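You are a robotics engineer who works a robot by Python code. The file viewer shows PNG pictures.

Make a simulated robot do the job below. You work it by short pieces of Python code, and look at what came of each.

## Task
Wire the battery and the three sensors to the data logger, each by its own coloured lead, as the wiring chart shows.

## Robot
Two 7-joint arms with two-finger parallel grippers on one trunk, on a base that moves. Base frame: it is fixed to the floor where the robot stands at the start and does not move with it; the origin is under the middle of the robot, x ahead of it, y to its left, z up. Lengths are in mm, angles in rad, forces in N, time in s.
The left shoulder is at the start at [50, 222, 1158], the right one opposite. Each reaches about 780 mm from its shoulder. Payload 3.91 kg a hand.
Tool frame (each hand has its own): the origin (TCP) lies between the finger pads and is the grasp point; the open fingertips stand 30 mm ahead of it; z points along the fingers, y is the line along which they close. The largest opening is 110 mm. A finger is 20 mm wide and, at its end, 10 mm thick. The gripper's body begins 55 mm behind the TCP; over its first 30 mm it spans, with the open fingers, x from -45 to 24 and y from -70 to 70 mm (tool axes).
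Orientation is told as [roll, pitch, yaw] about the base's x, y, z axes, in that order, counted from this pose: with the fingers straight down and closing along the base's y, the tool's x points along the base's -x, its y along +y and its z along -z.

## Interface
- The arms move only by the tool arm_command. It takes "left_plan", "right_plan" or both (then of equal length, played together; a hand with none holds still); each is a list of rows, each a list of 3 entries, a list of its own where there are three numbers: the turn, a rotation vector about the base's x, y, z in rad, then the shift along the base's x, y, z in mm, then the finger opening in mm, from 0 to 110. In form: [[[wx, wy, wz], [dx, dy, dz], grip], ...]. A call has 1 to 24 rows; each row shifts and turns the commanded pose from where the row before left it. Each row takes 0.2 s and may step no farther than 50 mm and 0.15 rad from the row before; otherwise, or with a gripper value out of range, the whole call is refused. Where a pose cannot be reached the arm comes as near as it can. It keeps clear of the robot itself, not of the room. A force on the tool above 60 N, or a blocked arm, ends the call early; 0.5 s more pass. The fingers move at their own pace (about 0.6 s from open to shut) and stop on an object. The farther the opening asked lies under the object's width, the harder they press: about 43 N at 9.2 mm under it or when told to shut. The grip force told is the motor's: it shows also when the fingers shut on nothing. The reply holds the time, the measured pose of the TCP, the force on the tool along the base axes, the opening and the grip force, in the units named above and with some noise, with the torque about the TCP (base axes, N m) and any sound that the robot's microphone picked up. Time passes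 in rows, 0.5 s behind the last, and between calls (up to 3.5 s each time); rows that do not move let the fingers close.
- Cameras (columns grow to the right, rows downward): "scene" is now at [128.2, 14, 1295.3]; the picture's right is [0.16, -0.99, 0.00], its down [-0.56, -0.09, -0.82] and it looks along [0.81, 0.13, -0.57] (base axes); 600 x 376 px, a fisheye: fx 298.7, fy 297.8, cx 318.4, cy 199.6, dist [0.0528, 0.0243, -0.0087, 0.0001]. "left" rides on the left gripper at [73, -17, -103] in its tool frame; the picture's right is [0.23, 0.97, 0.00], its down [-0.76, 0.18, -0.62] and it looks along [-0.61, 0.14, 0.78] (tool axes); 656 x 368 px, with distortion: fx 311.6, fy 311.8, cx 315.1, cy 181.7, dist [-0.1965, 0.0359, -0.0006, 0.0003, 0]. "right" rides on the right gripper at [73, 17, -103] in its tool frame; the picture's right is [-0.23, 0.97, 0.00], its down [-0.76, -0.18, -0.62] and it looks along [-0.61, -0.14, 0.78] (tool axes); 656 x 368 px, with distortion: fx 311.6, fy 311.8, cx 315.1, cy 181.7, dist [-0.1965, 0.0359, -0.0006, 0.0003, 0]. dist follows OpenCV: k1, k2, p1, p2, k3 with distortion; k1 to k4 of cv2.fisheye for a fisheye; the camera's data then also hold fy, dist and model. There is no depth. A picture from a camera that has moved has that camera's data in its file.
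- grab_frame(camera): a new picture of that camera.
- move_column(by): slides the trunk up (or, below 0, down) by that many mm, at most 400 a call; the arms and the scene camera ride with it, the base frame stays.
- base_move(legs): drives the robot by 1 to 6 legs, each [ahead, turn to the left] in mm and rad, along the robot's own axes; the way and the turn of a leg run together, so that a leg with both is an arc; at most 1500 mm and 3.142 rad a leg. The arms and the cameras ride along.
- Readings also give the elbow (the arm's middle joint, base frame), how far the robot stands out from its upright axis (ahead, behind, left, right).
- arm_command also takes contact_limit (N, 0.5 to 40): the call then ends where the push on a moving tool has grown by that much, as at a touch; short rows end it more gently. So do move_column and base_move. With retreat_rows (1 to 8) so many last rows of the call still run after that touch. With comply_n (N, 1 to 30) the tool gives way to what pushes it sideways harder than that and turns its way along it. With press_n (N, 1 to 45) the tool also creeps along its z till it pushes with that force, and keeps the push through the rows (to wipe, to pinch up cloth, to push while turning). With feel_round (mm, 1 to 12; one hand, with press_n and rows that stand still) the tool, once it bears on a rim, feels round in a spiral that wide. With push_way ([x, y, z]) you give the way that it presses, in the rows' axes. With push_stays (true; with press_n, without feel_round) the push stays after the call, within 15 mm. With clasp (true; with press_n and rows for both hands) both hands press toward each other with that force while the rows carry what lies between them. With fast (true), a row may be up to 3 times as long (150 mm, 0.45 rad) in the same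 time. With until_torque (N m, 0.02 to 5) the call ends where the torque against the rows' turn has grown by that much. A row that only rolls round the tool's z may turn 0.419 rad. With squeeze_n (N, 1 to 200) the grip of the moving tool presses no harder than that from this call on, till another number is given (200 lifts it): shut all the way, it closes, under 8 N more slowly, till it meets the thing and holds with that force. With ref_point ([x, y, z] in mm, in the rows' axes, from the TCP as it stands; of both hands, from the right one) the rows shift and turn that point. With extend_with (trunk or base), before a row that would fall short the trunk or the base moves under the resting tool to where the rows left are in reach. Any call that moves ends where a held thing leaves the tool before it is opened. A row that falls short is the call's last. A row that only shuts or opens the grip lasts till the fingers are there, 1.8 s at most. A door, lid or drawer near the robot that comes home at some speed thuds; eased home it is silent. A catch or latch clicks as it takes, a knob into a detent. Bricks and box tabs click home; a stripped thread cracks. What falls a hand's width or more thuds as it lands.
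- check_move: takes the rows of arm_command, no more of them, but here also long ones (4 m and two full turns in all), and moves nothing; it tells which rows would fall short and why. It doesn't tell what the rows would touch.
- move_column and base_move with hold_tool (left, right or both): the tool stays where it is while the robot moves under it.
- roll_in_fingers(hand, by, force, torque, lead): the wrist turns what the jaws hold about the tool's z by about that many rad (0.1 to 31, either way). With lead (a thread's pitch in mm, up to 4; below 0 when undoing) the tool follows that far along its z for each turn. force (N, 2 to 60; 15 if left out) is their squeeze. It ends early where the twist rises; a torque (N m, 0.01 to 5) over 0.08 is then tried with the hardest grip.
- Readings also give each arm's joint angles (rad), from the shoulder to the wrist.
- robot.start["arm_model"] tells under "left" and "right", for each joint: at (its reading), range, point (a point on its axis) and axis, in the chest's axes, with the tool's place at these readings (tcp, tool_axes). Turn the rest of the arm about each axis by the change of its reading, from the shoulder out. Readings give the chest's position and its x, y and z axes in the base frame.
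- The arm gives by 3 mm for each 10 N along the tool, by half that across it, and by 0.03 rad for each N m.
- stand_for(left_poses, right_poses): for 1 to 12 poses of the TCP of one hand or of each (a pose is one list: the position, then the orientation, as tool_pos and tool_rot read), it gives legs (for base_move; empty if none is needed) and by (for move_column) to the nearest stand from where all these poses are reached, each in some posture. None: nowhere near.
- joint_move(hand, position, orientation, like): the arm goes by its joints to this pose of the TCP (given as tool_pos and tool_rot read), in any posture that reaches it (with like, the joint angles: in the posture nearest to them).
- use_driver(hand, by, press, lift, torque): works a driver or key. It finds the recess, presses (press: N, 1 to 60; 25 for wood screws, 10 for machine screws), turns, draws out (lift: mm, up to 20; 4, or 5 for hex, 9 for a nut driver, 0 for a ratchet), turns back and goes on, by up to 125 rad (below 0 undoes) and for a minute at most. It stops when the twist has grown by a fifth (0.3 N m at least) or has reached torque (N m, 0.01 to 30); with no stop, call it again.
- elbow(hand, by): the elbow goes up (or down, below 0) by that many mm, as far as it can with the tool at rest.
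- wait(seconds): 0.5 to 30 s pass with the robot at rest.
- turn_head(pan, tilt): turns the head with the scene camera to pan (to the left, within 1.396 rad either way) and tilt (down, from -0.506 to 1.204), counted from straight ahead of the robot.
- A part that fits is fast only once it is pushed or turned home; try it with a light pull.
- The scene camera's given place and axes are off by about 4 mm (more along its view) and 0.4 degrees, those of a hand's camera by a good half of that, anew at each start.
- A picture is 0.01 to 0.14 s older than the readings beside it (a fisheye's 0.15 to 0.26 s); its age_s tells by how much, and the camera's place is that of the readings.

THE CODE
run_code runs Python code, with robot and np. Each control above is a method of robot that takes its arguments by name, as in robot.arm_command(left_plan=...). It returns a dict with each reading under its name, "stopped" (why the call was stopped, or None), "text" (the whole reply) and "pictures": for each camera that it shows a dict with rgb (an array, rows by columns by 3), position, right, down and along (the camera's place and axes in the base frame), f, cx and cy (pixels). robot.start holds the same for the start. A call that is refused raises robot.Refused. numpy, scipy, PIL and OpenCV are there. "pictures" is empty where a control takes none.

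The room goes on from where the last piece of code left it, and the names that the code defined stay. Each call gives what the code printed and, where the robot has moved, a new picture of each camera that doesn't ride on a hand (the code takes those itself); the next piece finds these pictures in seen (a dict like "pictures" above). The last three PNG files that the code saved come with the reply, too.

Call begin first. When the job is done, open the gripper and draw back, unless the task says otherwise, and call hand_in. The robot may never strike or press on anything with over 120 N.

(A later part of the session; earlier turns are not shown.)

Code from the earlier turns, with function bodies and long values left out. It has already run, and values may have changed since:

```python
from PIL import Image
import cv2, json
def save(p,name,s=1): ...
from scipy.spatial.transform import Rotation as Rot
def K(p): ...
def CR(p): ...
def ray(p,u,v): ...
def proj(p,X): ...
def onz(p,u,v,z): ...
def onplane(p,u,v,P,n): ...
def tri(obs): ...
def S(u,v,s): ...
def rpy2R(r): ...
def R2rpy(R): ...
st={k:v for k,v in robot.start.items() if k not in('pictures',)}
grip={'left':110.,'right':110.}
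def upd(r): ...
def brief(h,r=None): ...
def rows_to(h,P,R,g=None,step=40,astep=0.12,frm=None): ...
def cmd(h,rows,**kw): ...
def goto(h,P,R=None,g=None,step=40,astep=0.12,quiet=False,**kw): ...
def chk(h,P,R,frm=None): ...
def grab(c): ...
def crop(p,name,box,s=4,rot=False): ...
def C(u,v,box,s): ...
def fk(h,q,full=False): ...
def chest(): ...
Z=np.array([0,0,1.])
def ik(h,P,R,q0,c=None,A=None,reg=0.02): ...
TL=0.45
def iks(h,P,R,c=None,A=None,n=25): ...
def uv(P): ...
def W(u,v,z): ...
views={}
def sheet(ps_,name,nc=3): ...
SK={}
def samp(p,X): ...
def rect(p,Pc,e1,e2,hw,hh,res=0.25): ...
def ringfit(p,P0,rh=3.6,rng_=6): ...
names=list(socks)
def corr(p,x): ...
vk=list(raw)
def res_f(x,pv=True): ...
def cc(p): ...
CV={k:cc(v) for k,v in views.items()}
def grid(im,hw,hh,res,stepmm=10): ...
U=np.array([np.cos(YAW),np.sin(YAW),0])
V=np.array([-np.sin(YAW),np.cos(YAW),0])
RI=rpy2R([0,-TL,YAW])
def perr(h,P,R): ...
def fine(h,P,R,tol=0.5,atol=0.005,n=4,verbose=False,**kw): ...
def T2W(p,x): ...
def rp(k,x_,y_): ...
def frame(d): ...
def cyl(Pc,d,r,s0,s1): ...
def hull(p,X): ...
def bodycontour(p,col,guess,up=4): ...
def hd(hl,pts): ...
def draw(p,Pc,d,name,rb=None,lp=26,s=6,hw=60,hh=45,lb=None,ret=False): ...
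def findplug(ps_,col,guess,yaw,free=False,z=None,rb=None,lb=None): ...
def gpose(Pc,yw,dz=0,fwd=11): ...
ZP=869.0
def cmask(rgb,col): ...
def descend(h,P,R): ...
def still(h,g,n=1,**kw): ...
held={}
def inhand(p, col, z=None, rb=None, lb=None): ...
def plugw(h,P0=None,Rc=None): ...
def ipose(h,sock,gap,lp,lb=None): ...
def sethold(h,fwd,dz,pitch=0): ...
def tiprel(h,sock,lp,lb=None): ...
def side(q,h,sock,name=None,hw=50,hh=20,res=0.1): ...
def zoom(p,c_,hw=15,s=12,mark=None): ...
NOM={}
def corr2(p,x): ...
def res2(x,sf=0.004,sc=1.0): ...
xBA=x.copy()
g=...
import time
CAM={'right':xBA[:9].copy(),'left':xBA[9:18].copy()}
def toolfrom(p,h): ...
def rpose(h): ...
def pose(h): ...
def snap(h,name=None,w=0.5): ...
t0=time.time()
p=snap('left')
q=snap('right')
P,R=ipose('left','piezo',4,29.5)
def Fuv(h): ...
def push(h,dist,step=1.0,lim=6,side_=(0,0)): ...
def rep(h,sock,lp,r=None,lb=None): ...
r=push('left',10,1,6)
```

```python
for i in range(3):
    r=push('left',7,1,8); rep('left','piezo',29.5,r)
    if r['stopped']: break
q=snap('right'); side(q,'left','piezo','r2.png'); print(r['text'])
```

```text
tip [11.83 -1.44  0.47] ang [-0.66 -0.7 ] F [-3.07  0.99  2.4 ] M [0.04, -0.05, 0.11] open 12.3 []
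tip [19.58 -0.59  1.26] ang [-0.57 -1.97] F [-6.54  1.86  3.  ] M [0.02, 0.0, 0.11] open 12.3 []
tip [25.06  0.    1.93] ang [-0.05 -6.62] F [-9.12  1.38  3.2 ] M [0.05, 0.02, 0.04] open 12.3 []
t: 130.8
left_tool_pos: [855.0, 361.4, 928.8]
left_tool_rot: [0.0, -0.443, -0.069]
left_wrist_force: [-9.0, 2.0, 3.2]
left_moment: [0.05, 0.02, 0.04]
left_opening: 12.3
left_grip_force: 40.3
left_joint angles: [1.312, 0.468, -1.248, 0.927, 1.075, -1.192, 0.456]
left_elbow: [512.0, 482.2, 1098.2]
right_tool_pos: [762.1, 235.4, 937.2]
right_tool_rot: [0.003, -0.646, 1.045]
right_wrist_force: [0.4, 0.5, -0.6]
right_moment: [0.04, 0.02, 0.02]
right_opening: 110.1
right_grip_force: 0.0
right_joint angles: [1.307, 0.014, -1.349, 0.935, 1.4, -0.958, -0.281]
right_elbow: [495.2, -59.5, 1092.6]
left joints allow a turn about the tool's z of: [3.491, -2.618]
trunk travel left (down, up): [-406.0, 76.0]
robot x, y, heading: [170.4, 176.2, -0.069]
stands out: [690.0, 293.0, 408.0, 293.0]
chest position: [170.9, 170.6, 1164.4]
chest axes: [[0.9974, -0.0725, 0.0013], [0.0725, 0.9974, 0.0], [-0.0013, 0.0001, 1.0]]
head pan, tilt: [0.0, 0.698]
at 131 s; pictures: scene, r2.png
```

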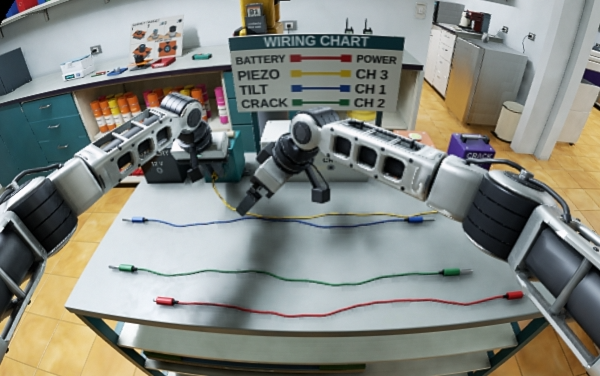

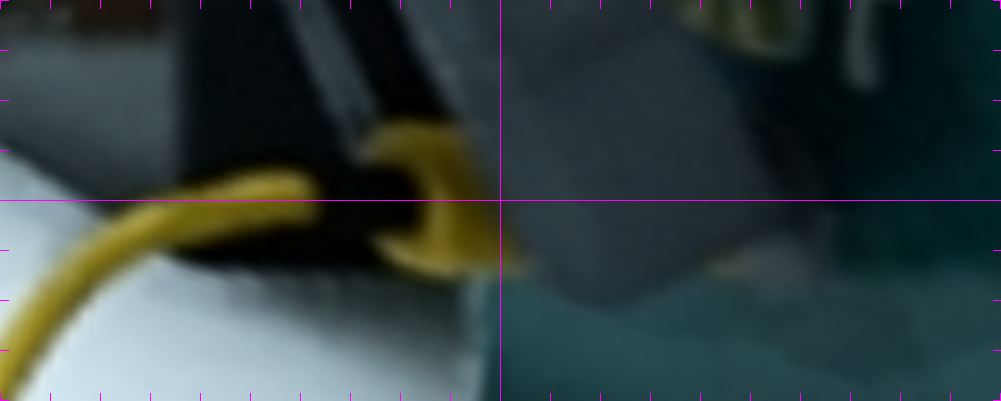

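```python
for i in range(4):
    r=push('left',3,0.75,12,(0.1,0.3)); rep('left','piezo',29.5,r); print([k for k in r if k not in robot.start])
    if r['stopped'] or Fuv('left')[0]<-22: break
q=snap('right'); side(q,'left','piezo','r2.png'); p=snap('left'); draw(p,*plugw('left'),'l2.png',lp=29.5,s=8); rep('left','piezo',29.5)
```

```text
tip [28.55  0.44  0.03] ang [ 0.04 -5.29] F [-8.9  2.7  3.7] M [0.04, 0.06, 0.1] open 12.3 []
["left joints allow a turn about the tool's z of"]
tip [30.16 -0.58  0.02] ang [-1.75 -7.21] F [-7.82  1.47  2.6 ] M [0.05, 0.05, 0.09] open 12.3 ['heard: snap']
["left joints allow a turn about the tool's z of", 'heard']
tip [30.36 -0.12 -0.21] ang [ -4.91 -11.37] F [-14.8   0.9   2.7] M [0.02, 0.13, -0.01] open 12.3 []
["left joints allow a turn about the tool's z of"]
tip [30.92  0.03  0.04] ang [ -3.12 -18.56] F [-21.78   0.42   1.4 ] M [0.05, 0.21, 0.06] open 12.3 []
["left joints allow a turn about the tool's z of"]
tip [30.77 -0.61  0.8 ] ang [ -2.97 -21.95] F [-21.02  -0.43   1.4 ] M [0.04, 0.3, 0.07] open 12.3 []
at 137 s; pictures: scene, r2.png, l2.png
```

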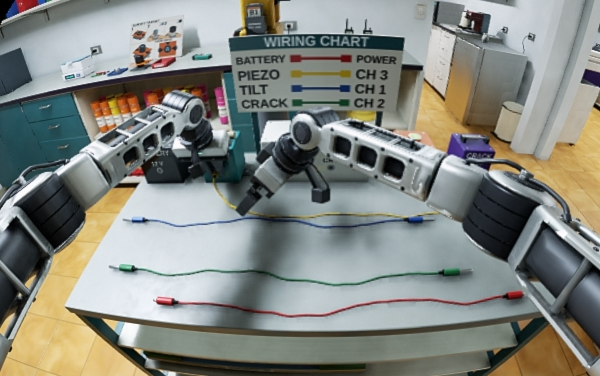

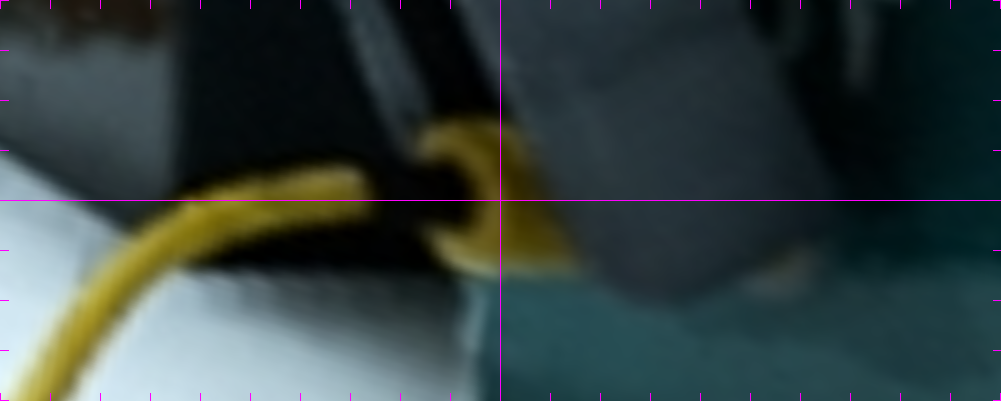

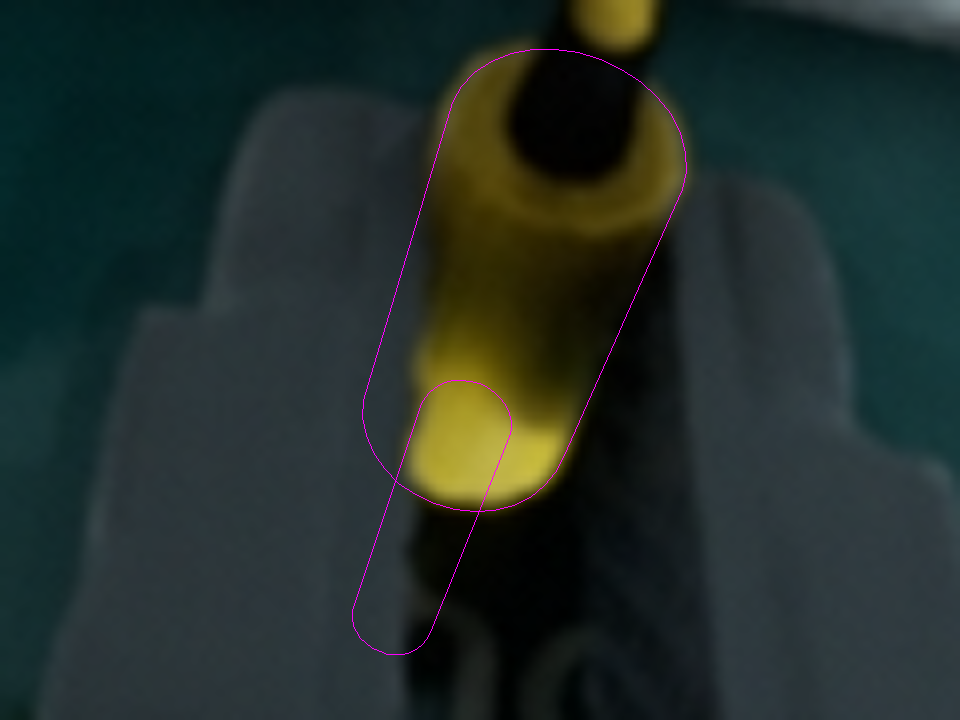

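```python
def meanF(h):
    upd(robot.wait(seconds=0.5)); return Fuv(h)
def unload(h,sock,lp,pull=2.5,lb=None):
    for i in range(6):
        f=meanF(h)
        if f[0]>pull-1.0: break
        d=float(np.clip((pull-f[0])/3.0,0.7,5)); cmd(h,[[[0,0,0],(-U*d/2).tolist(),grip[h]]]*2)
    rep(h,sock,lp,lb=lb)
def release(h,g=26,up=60):
    r=cmd(h,[[[0,0,0],[0,0,0],a] for a in(10,14,18,22,g,g)]); print(r.get('heard'),st[h+'_opening'],Fuv(h))
    cmd(h,[[[0,0,0],(-U*1.5+Z*5).tolist(),g]]*4+[[[0,0,0],(-U*8+Z*(up-20)/3).tolist(),g]]*3); brief(h)
unload('left','piezo',29.5)
release('left')
q=snap('right'); side(q,'left','piezo','r2.png'); save(q,'r.png',2)
p=snap('left'); save(p,'l.png',2)
```

```text
tip [30.98 -1.53  1.03] ang [-3.85 -1.94] F [ 3.46  2.14 -2.1 ] M [0.06, 0.04, 0.08] open 12.3 []
None 26.0 [-0.78 -0.35  0.4 ]
left pos [828.9, 361.9, 990.9] rot [-0.002, -0.449, -0.071] F [-0.4, 0.7, 0.0] M [0.01, -0.03, -0.02] open 26.0 gf 0.0 stopped: None
at 145 s; pictures: scene, r2.png, r.png, l.png
```

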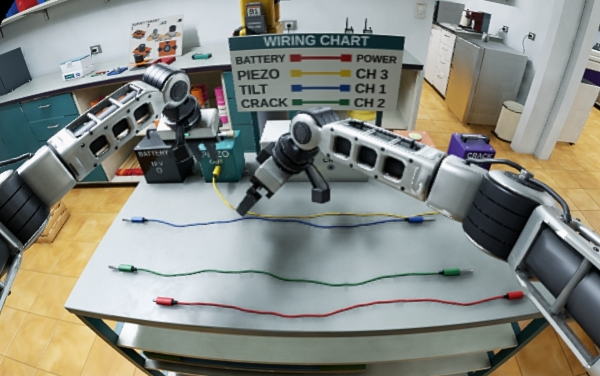

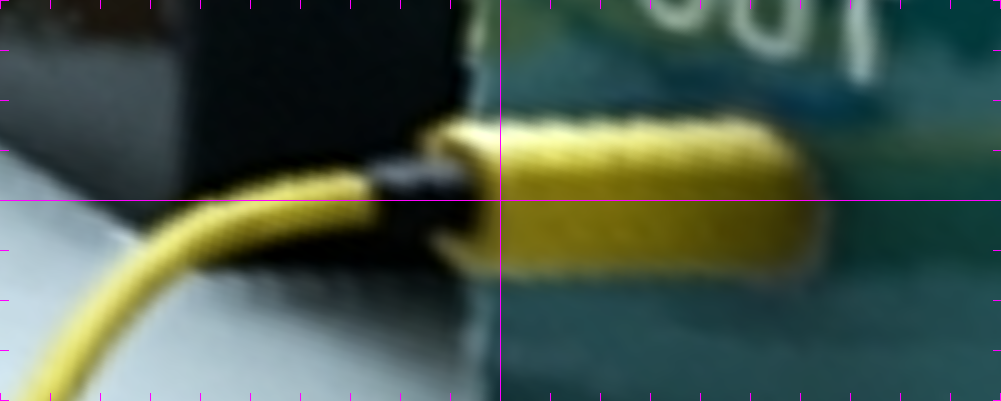

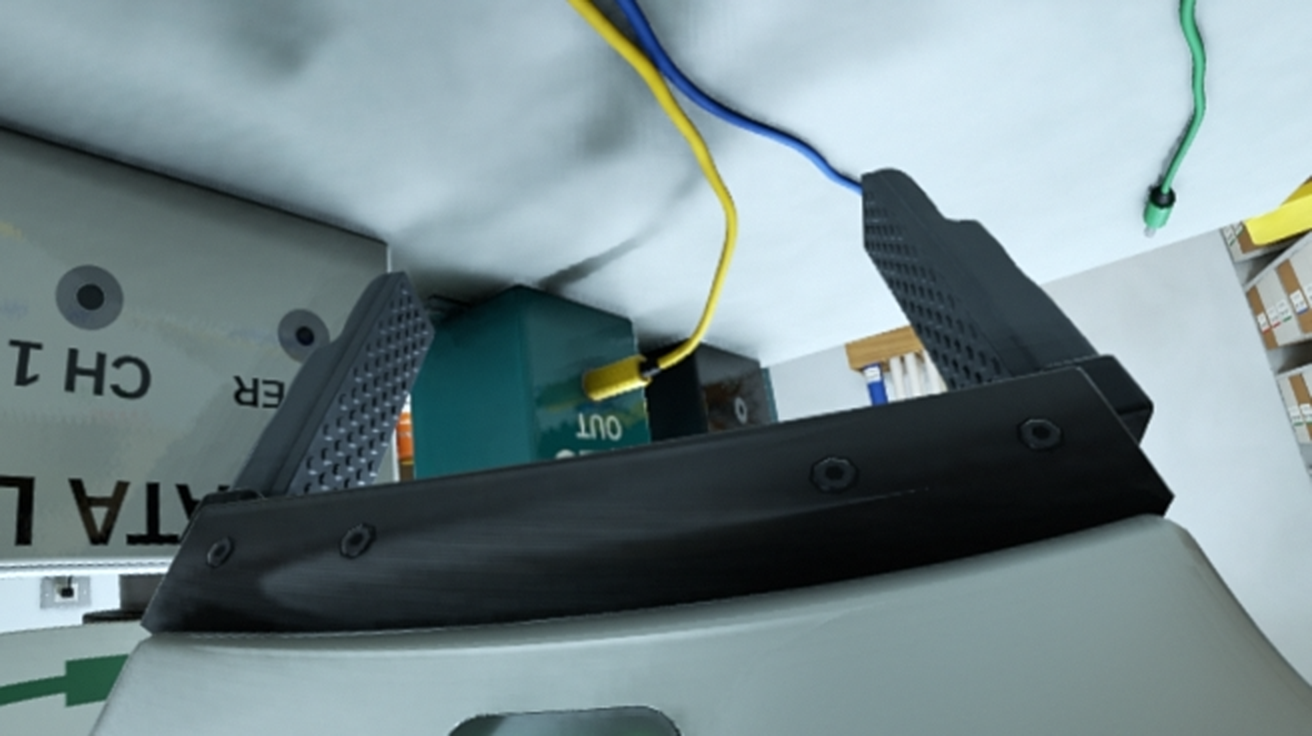

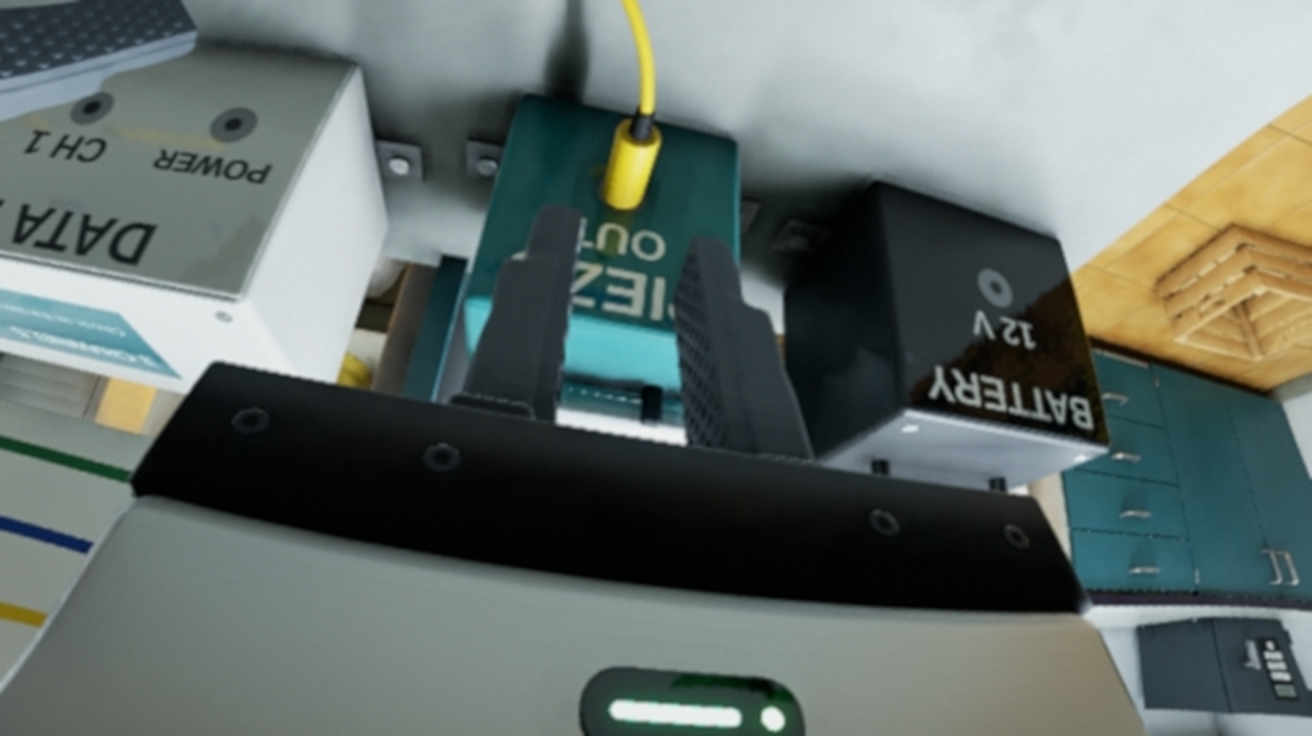

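```python
ZP=867.8; ZTAB=860.8
goto('left',W(640,560,1030),RI,g=36,quiet=True)
goto('right',W(700,200,1000),rpy2R([0,-0.55,0.7]),quiet=True)
goto('right',W(735,-130,975),RI,g=36)
def topmap(name='s.png'):
    s_=grab('scene'); im=rect(s_,W(680,180,ZP),-V,-U,500,230,0.625)
    for v in range(-300,700,100):
        x_=int((680-v)/0.625); cv2.line(im,(x_,0),(x_,12),(255,0,255),1); cv2.putText(im,str(v),(x_-15,26),0,0.45,(255,0,255),1)
    for u in range(500,901,50):
        y_=int((910-u)/0.625); cv2.line(im,(0,y_),(12,y_),(255,0,255),1); cv2.putText(im,str(u),(14,y_+5),0,0.45,(255,0,255),1)
    Image.fromarray(im).save(name); return s_
s_=topmap()
pa=snap('right'); Pc,yw=findplug([pa],'y',W(745,-145,ZP),-1.7); save(pa,'r.png',2)
def dirv(yw): return np.array([np.cos(yw),np.sin(yw),0])
draw(pa,Pc,dirv(yw),'r2.png',lp=29.5)
```

```text
right pos [725.8, -180.7, 977.5] rot [0.004, -0.447, -0.069] F [0.2, 0.0, 1.1] M [0.03, -0.01, 0.02] open 36.0 gf 0.0 stopped: None
plug [ 738.3  -128.79  867.8 ] yaw -1.832 r,L 6.9 30 rms 0.89
at 151 s; pictures: scene, s.png, r.png, r2.png
```

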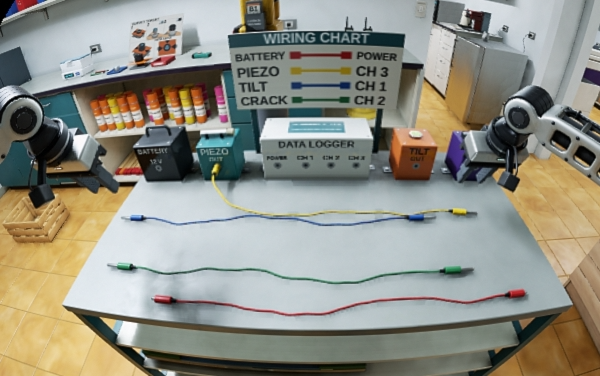

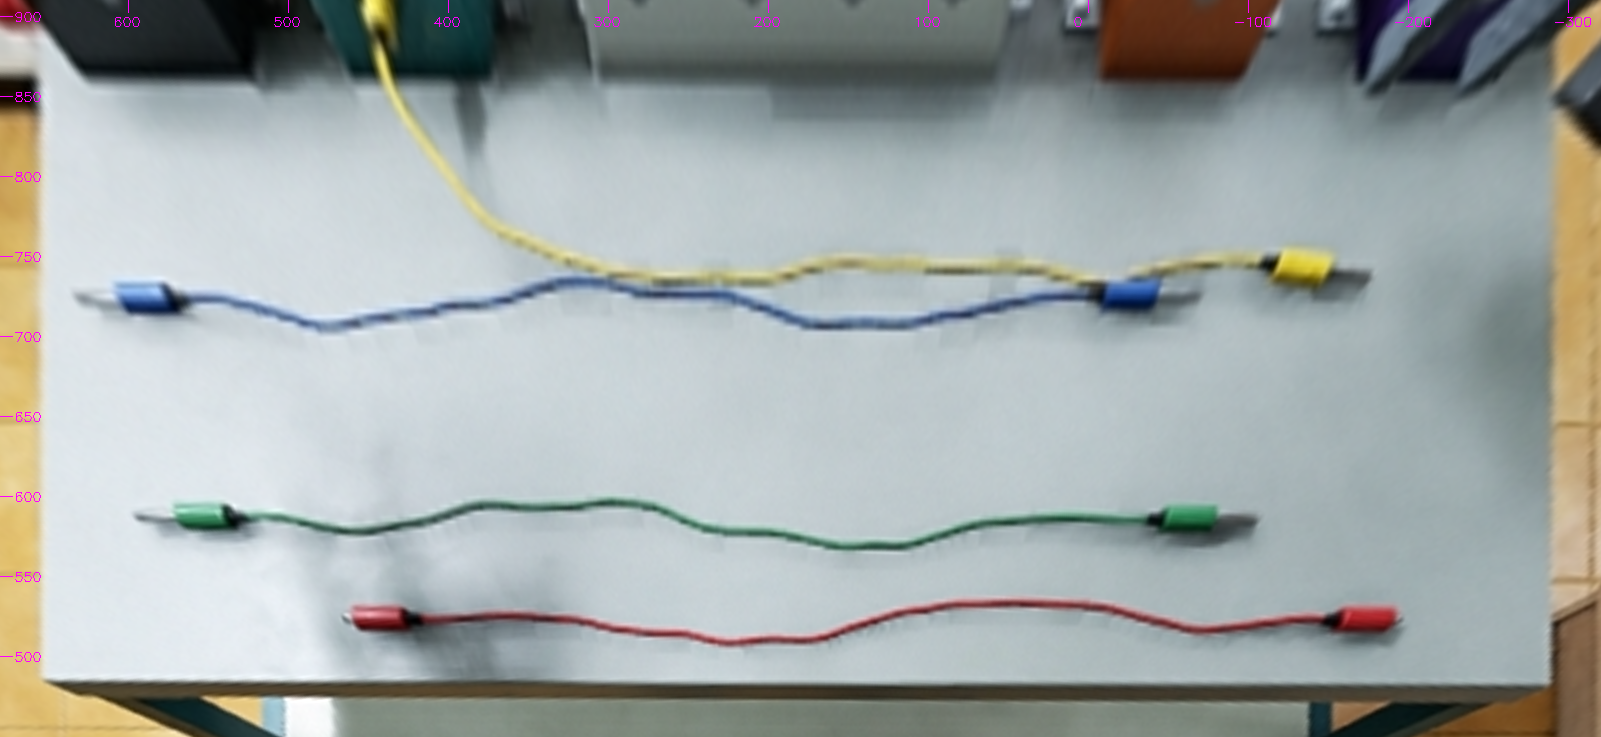

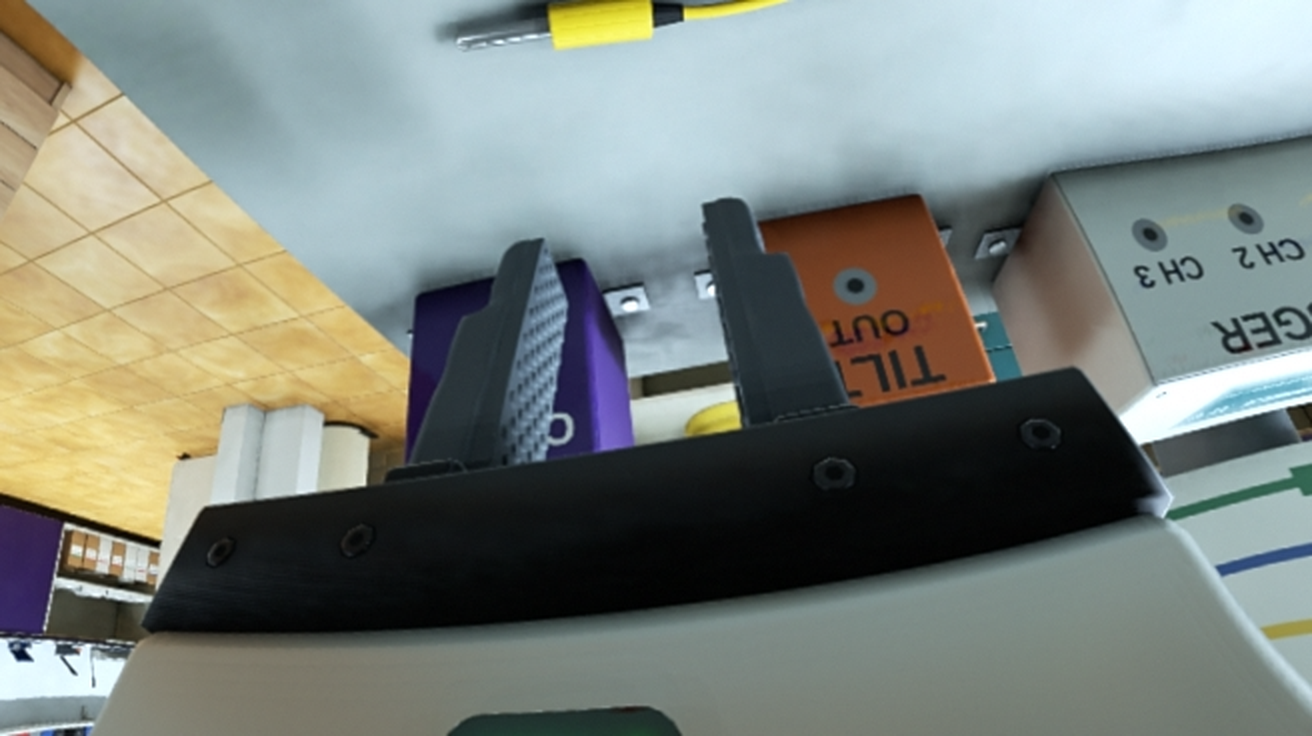

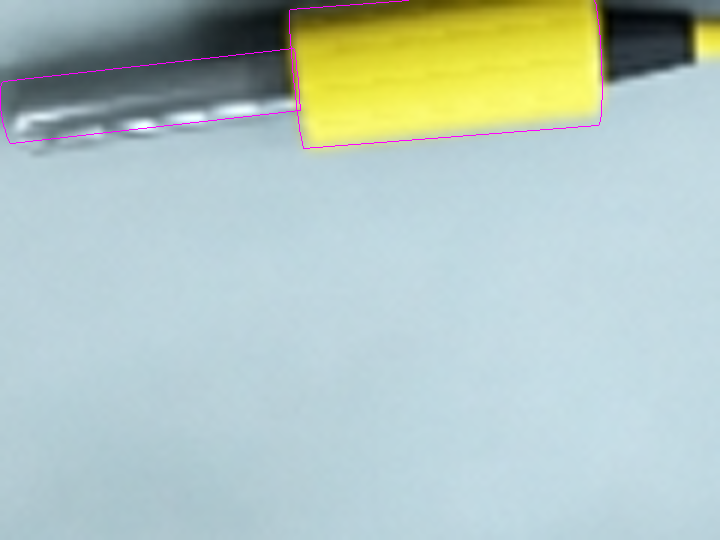

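```python
ZT=891.0
def hover(h,col,Pc,yw,ywg=None,dz=40,rb=None,lb=None,z=None,lp=29.5):
    P,R=gpose(Pc,yw if ywg is None else ywg,dz,fwd=12)
    c_=chk(h,P,R); print(c_)
    goto(h,P+25*Z,R,quiet=True); goto(h,P,R); print(st[h+'_joint angles'])
    p=snap(h); return p
pb=hover('right','y',Pc,-1.8)
Pc2,yw2=findplug([pb],'y',Pc,yw); Pc3,yw3=findplug([pa,pb],'y',Pc,yw)
draw(pb,Pc3,dirv(yw3),'r2.png',lp=29.5); save(pb,'r.png',2)
```

```text
every row is in reach
right pos [731.1, -166.9, 930.4] rot [0.003, -0.449, -1.801] F [-0.3, 1.0, -0.3] M [0.01, 0.03, 0.01] open 36.0 gf 0.0 stopped: None
[1.37, 0.405, -1.328, 0.878, 0.946, -1.822, 2.128]
plug [ 737.73 -131.07  867.8 ] yaw -1.784 r,L 6.9 30 rms 1.41
plug [ 738.07 -128.85  867.8 ] yaw -1.792 r,L 6.9 30 rms 1.56
at 155 s; pictures: scene, r2.png, r.png
```

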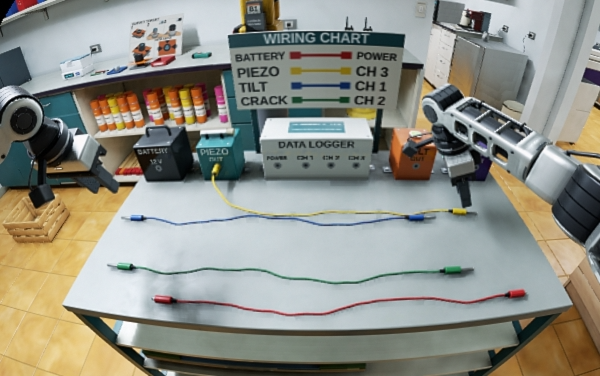

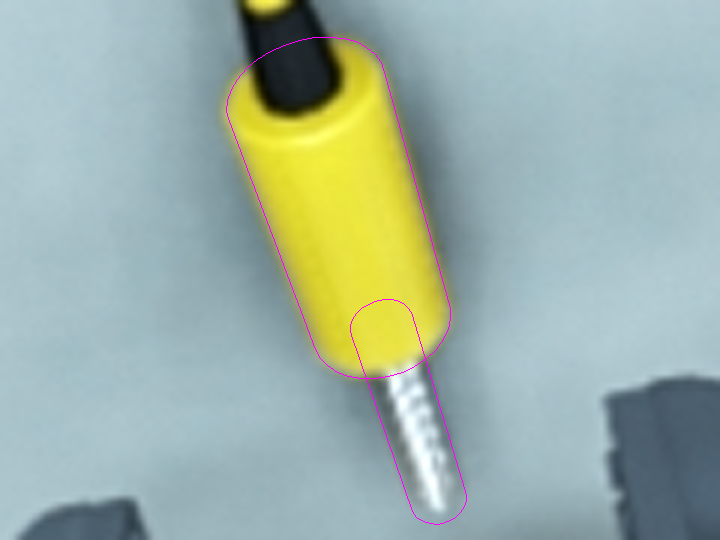

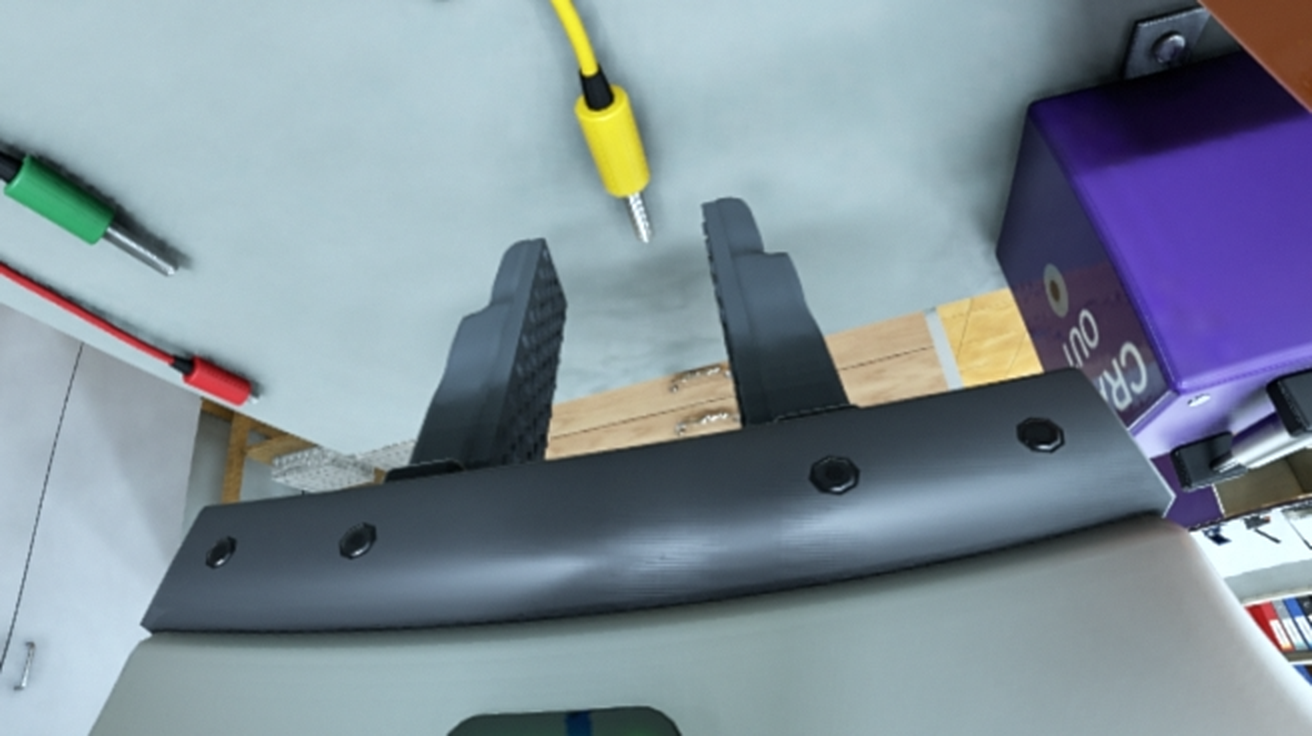

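```python
def grasp(h,Pc,yw,lp=29.5,fwd=12,zt=892.0,z=None,rb=None,lb=None):
    z=z or ZP
    P,R=gpose(Pc,yw,0,fwd); P[2]=zt
    goto(h,P+8*Z,R,step=12,quiet=True)
    r=goto(h,P,R,step=2,contact_limit=3,quiet=True)
    d,w=perr(h,P,R); print('err',uv(d),w*1000,'F',Fuv(h))
    if not r['stopped'] and (np.linalg.norm(d[:2])>1.5 or d[2]<-1.0):
        r=cmd(h,[[[0,0,0],(d*0.4).tolist(),grip[h]]]*2,contact_limit=3); d,w=perr(h,P,R); print('err',uv(d),w*1000,'F',Fuv(h))
    cmd(h,[[[0,0,0],[0,0,0],g] for g in(28,22,18,15,12,8,0,0,0) if g<grip[h]]); brief(h)
    p1=snap(h); P0,Rc=p1['tcp'],p1['R']
    d=np.cross(Rc[:,1],Z); d/=np.linalg.norm(d); up_=np.cross(d,Rc[:,1])
    cen=P0+d*((Pc-P0)@d)+up_*((z-P0[2])/up_[2]); held[h]=(Rc.T@(cen-P0),Rc.T@d)
    print('fwd',(Pc-P0)@d,'dz',z-P0[2])
    cmd(h,[[[0,0,0],[0,0,5],0]]*3+[[[0,0,0],[0,0,15],0]]*3); brief(h)
    p2=snap(h)
    sheet([draw(p,*plugw(h,p['tcp'],p['R']),None,lp=lp,s=8,ret=True,rb=rb,lb=lb) for p in(p1,p2)],'g.png',2)
    return p1,p2
p1,p2=grasp('right',Pc3,yw3)
```

```text
err [-1.25 -1.55  0.04] [-0.41  4.08 -1.12] F [-0.21  0.19 -0.5 ]
err [-0.45 -0.12 -0.58] [-1.26  3.81  0.61] F [-0.48 -0.33  0.5 ]
right pos [731.7, -166.3, 891.2] rot [0.006, -0.448, -1.794] F [-0.4, -0.2, -0.4] M [0.01, 0.0, 0.01] open 12.3 gf 40.5 stopped: None
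fwd 11.944452041639332 dz -24.848357759477608
right pos [732.1, -166.4, 953.3] rot [0.004, -0.447, -1.794] F [-0.7, -1.1, -0.1] M [0.01, -0.02, -0.02] open 12.3 gf 40.6 stopped: None
at 163 s; pictures: scene, g.png
```

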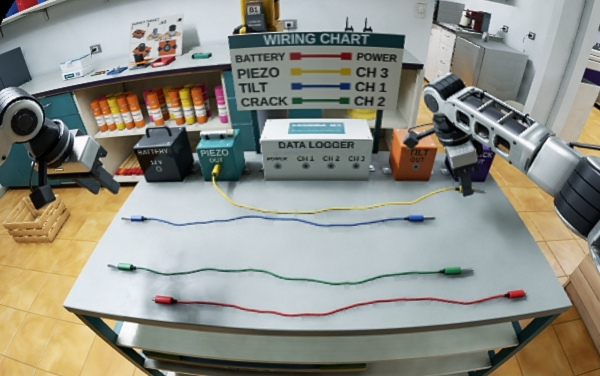

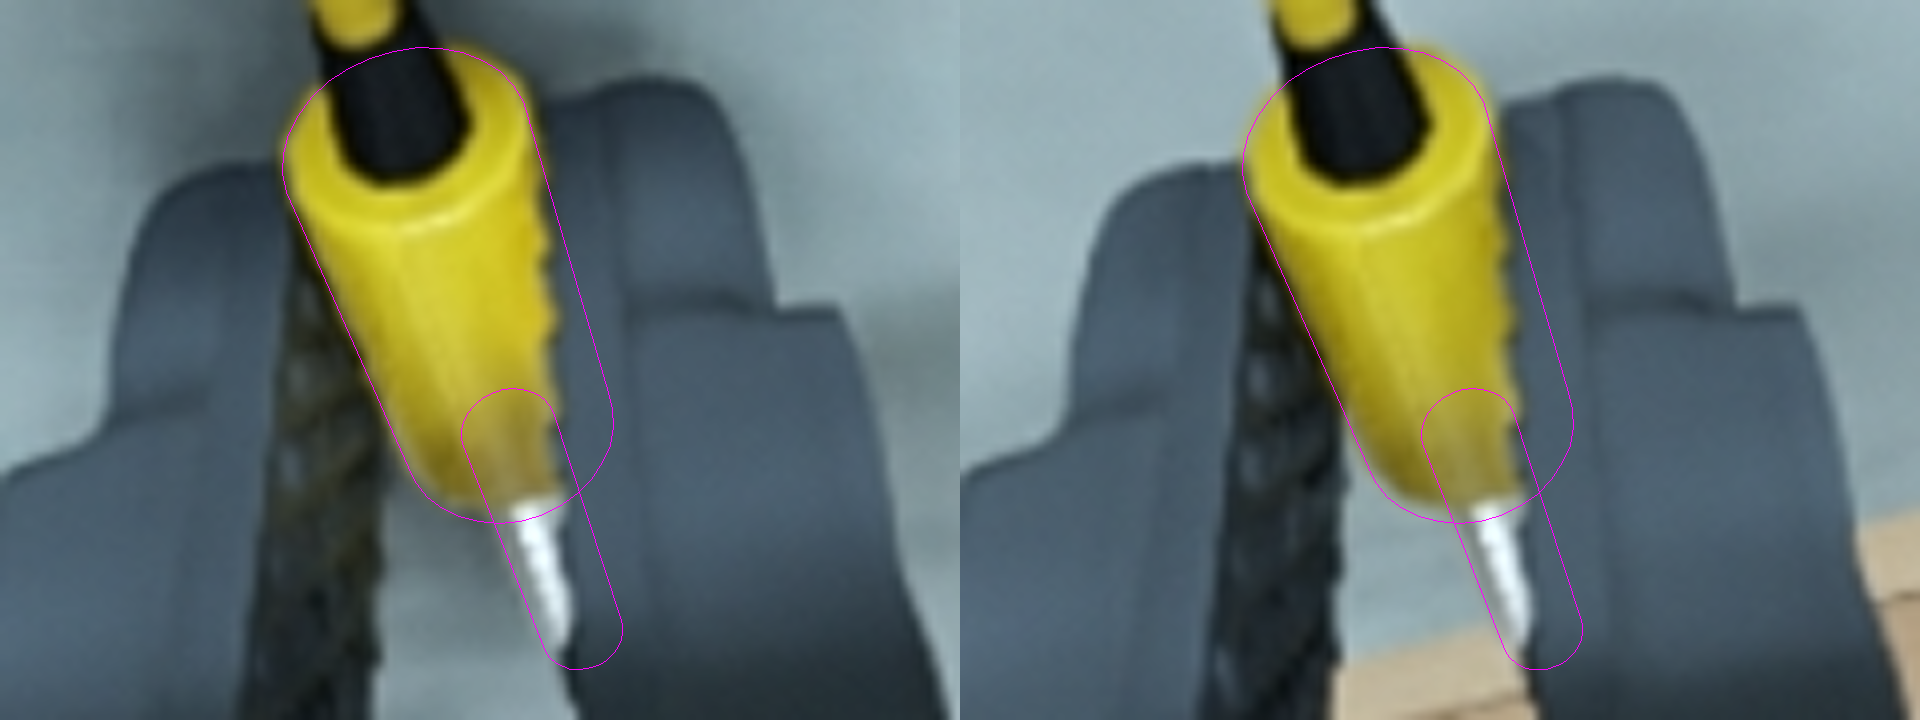

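```python
P,R=ipose('right','ch3',25,29.5); print(uv(P),R2rpy(R))
goto('right',W(745,-40,965),rpy2R([0,-TL,-0.9]),step=25,astep=0.1)
goto('right',P+25*Z,R,step=25,astep=0.1); goto('right',P,R,step=15)
P,R=ipose('right','ch3',8,29.5); goto('right',P,R,step=6,quiet=True); fine('right',P,R,tol=0.8,atol=0.01,n=2); rep('right','ch3',29.5)
Rv=rpy2R([0,-0.65,-1.19]); Pv=W(745,240,945)
print(chk('left',Pv,Rv))
goto('left',W(700,380,1010),rpy2R([0,-0.6,-0.8]),g=110,quiet=True); goto('left',Pv,Rv)
q=snap('left'); p=snap('right'); save(q,'l.png',2); side(q,'right','ch3','l2.png')
sheet([draw(p,*plugw('right'),None,lp=29.5,s=8,ret=True),draw(q,*plugw('right'),None,lp=29.5,s=8,ret=True)],'g.png',2); rep('right','ch3',29.5)
```

```text
[776.92  92.89 929.56] [-0.   -0.45 -0.07]
right pos [740.3, -88.7, 963.4] rot [-0.002, -0.449, -0.901] F [0.3, 0.2, -0.1] M [0.0, 0.01, 0.02] open 12.3 gf 40.5 stopped: None
right pos [782.4, 39.8, 953.3] rot [-0.002, -0.45, -0.071] F [0.5, -0.1, -0.3] M [-0.03, -0.04, -0.06] open 12.3 gf 40.6 stopped: None
right pos [781.4, 41.0, 929.2] rot [-0.001, -0.449, -0.064] F [0.3, -0.9, -0.1] M [-0.01, 0.0, 0.0] open 12.3 gf 40.1 stopped: None
tip [-7.66 -0.23  0.53] ang [-3.23  3.03] F [-0.53  0.37 -0.6 ] M [0.02, 0.01, 0.01] open 12.3 []
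every row is in reach
left pos [758.2, 190.0, 943.3] rot [-0.001, -0.647, -1.188] F [-0.1, -0.5, -1.0] M [0.02, 0.01, 0.04] open 109.8 gf 0.0 stopped: None
tip [-7.76 -0.31  0.39] ang [-2.88  2.84] F [-0.33  0.38  0.5 ] M [-0.04, 0.04, -0.01] open 12.3 []
at 174 s; pictures: scene, l.png, l2.png, g.png
```

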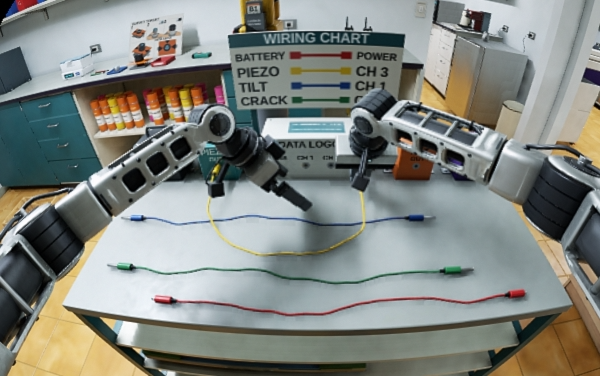

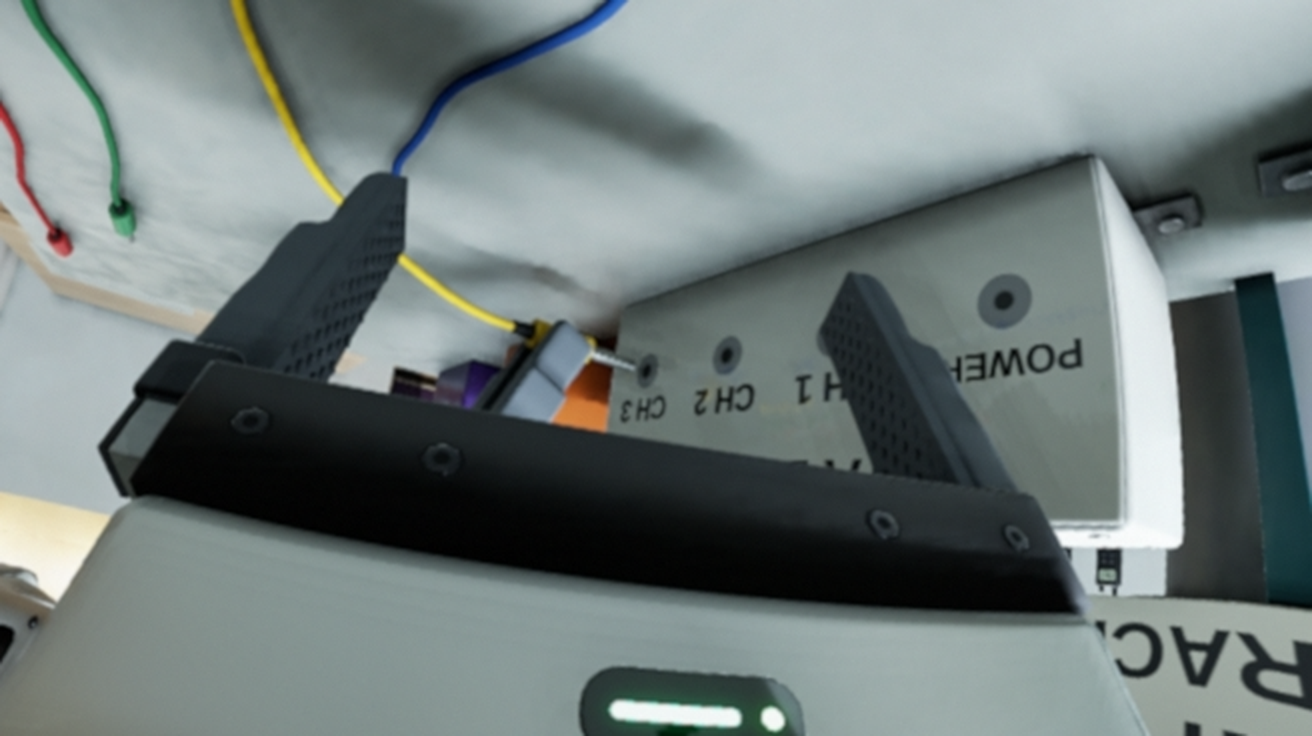

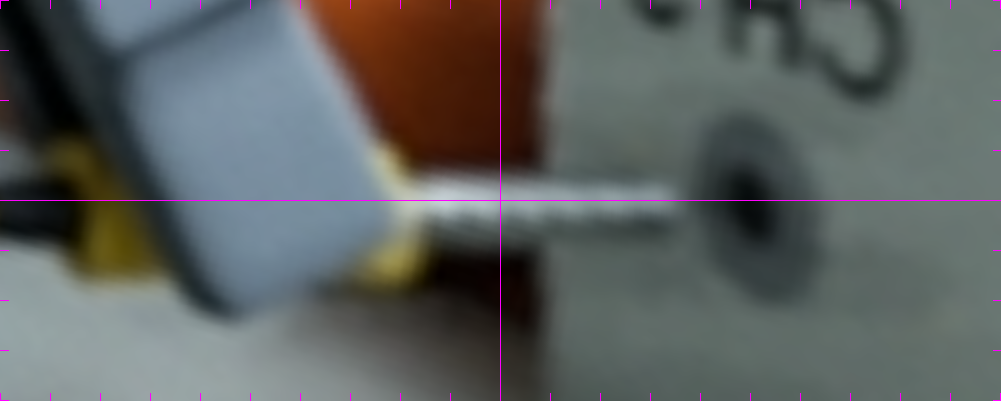

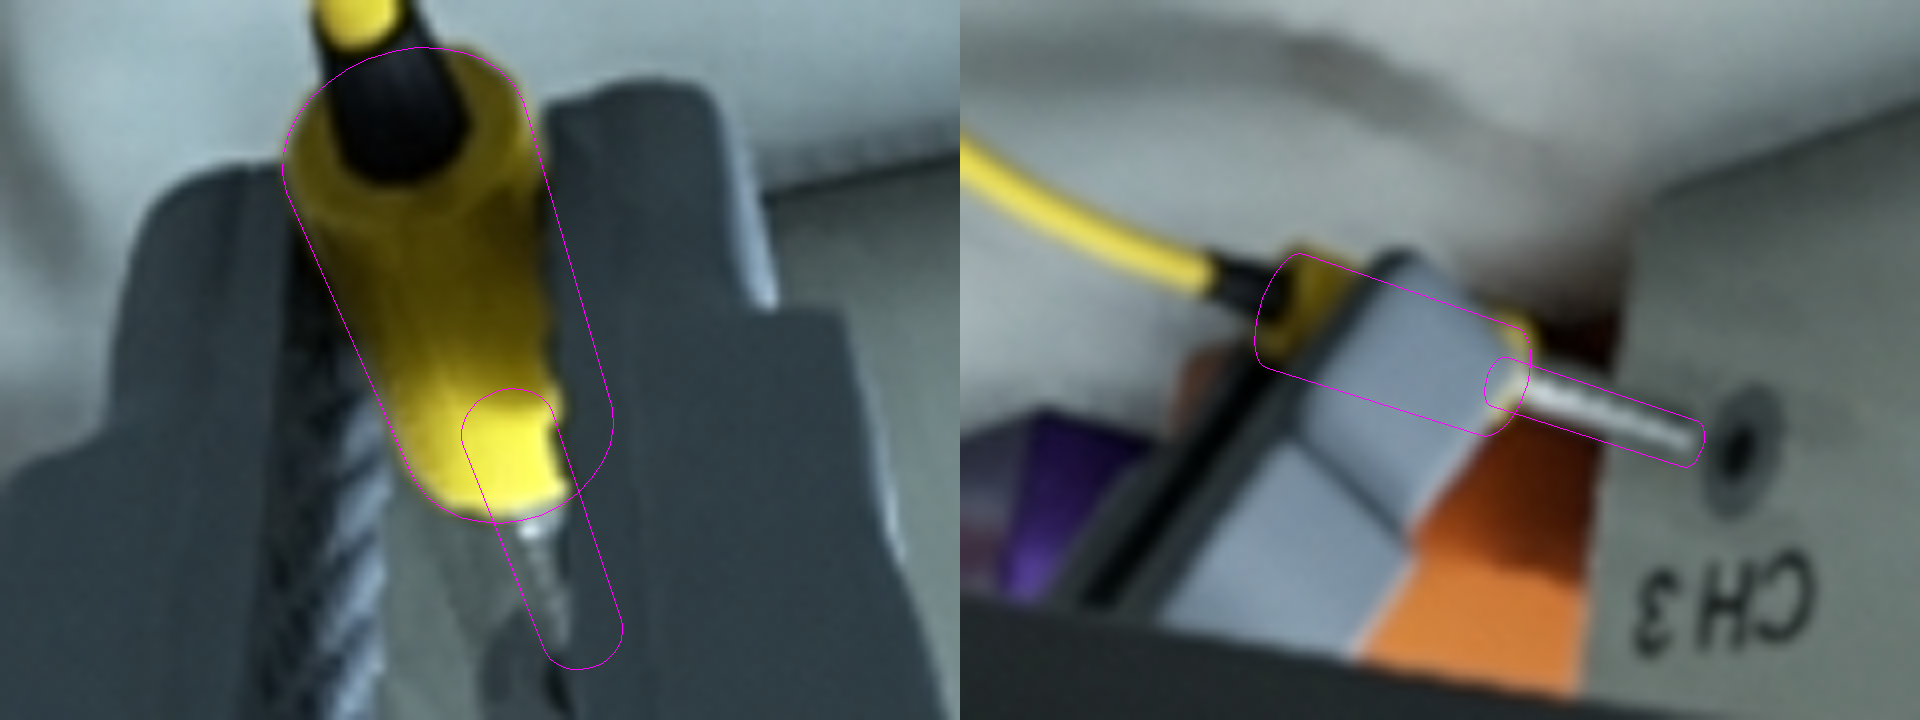

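```python
def insert(h,sock,lp,lb=None,fmax=26,first=6):
    t,a=tiprel(h,sock,lp,lb)
    r=push(h,first-t[0],1,5,(-t[1]*0.7,-t[2]*0.7)); rep(h,sock,lp,r,lb)
    t,a=tiprel(h,sock,lp,lb)
    if r['stopped'] and t[0]<3: print('on the rim'); return False
    snapd='snap' in str(r.get('heard'))
    for i in range(14):
        f=Fuv(h); sd=np.clip(f[1:]*0.2,-0.7,0.7)
        rem=lp-t[0]
        if snapd and f[0]<-13: break
        if f[0]<-fmax: break
        r=push(h,7 if rem>10 else 2.5,1 if rem>10 else 0.7,12,sd); rep(h,sock,lp,r,lb); t,a=tiprel(h,sock,lp,lb)
        if r.get('heard'): print('heard',r['heard']); snapd=snapd or 'snap' in str(r['heard']) or 'click' in str(r['heard'])
    return snapd
ok=insert('right','ch3',29.5); print(ok)
if ok:
    unload('right','ch3',29.5); release('right')
q=snap('left'); side(q,'right','ch3','l2.png'); p=snap('right'); save(p,'r.png',2)
```

```text
tip [ 6.35 -0.28 -0.74] ang [-3.06  1.45] F [-0.14  0.59  0.2 ] M [0.01, -0.01, 0.0] open 12.3 []
tip [11.94  0.7   0.92] ang [0.47 0.72] F [-3.73  1.85  0.8 ] M [0.06, 0.04, 0.01] open 12.3 []
tip [18.73  0.23  1.2 ] ang [-4.21  1.67] F [-4.82  0.17  2.4 ] M [0.0, -0.01, 0.01] open 12.3 []
tip [24.89 -0.06  0.77] ang [-0.05 -8.65] F [-9.13  0.08  0.5 ] M [0.03, 0.19, 0.04] open 12.3 []
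tip [25.58 -0.03  0.38] ang [-3.31 -7.6 ] F [-9.19 -0.43 -0.5 ] M [0.04, 0.14, -0.02] open 12.3 []
tip [29.84 -1.27  1.24] ang [-4.49 -6.53] F [-8.79 -0.5   0.7 ] M [-0.02, 0.21, 0.03] open 12.3 ['heard: snap']
heard snap
tip [30.42  0.5   0.58] ang [-1.67 -6.31] F [-10.92  -0.04   1.5 ] M [-0.02, 0.18, 0.02] open 12.3 []
tip [30.69  0.07 -0.68] ang [ -0.95 -14.05] F [-17.23  -0.17   1.3 ] M [0.04, 0.15, 0.08] open 12.3 []
True
tip [31.11 -0.06  0.95] ang [-2.84  0.58] F [ 2.73 -0.32 -1.2 ] M [0.0, 0.03, -0.01] open 12.3 []
None 25.6 [0.39 0.13 0.  ]
right pos [804.5, 35.1, 988.9] rot [0.005, -0.448, -0.072] F [-0.1, 0.2, -0.1] M [-0.01, 0.0, 0.01] open 25.6 gf 0.0 stopped: None
at 197 s; pictures: scene, l2.png, r.png
```

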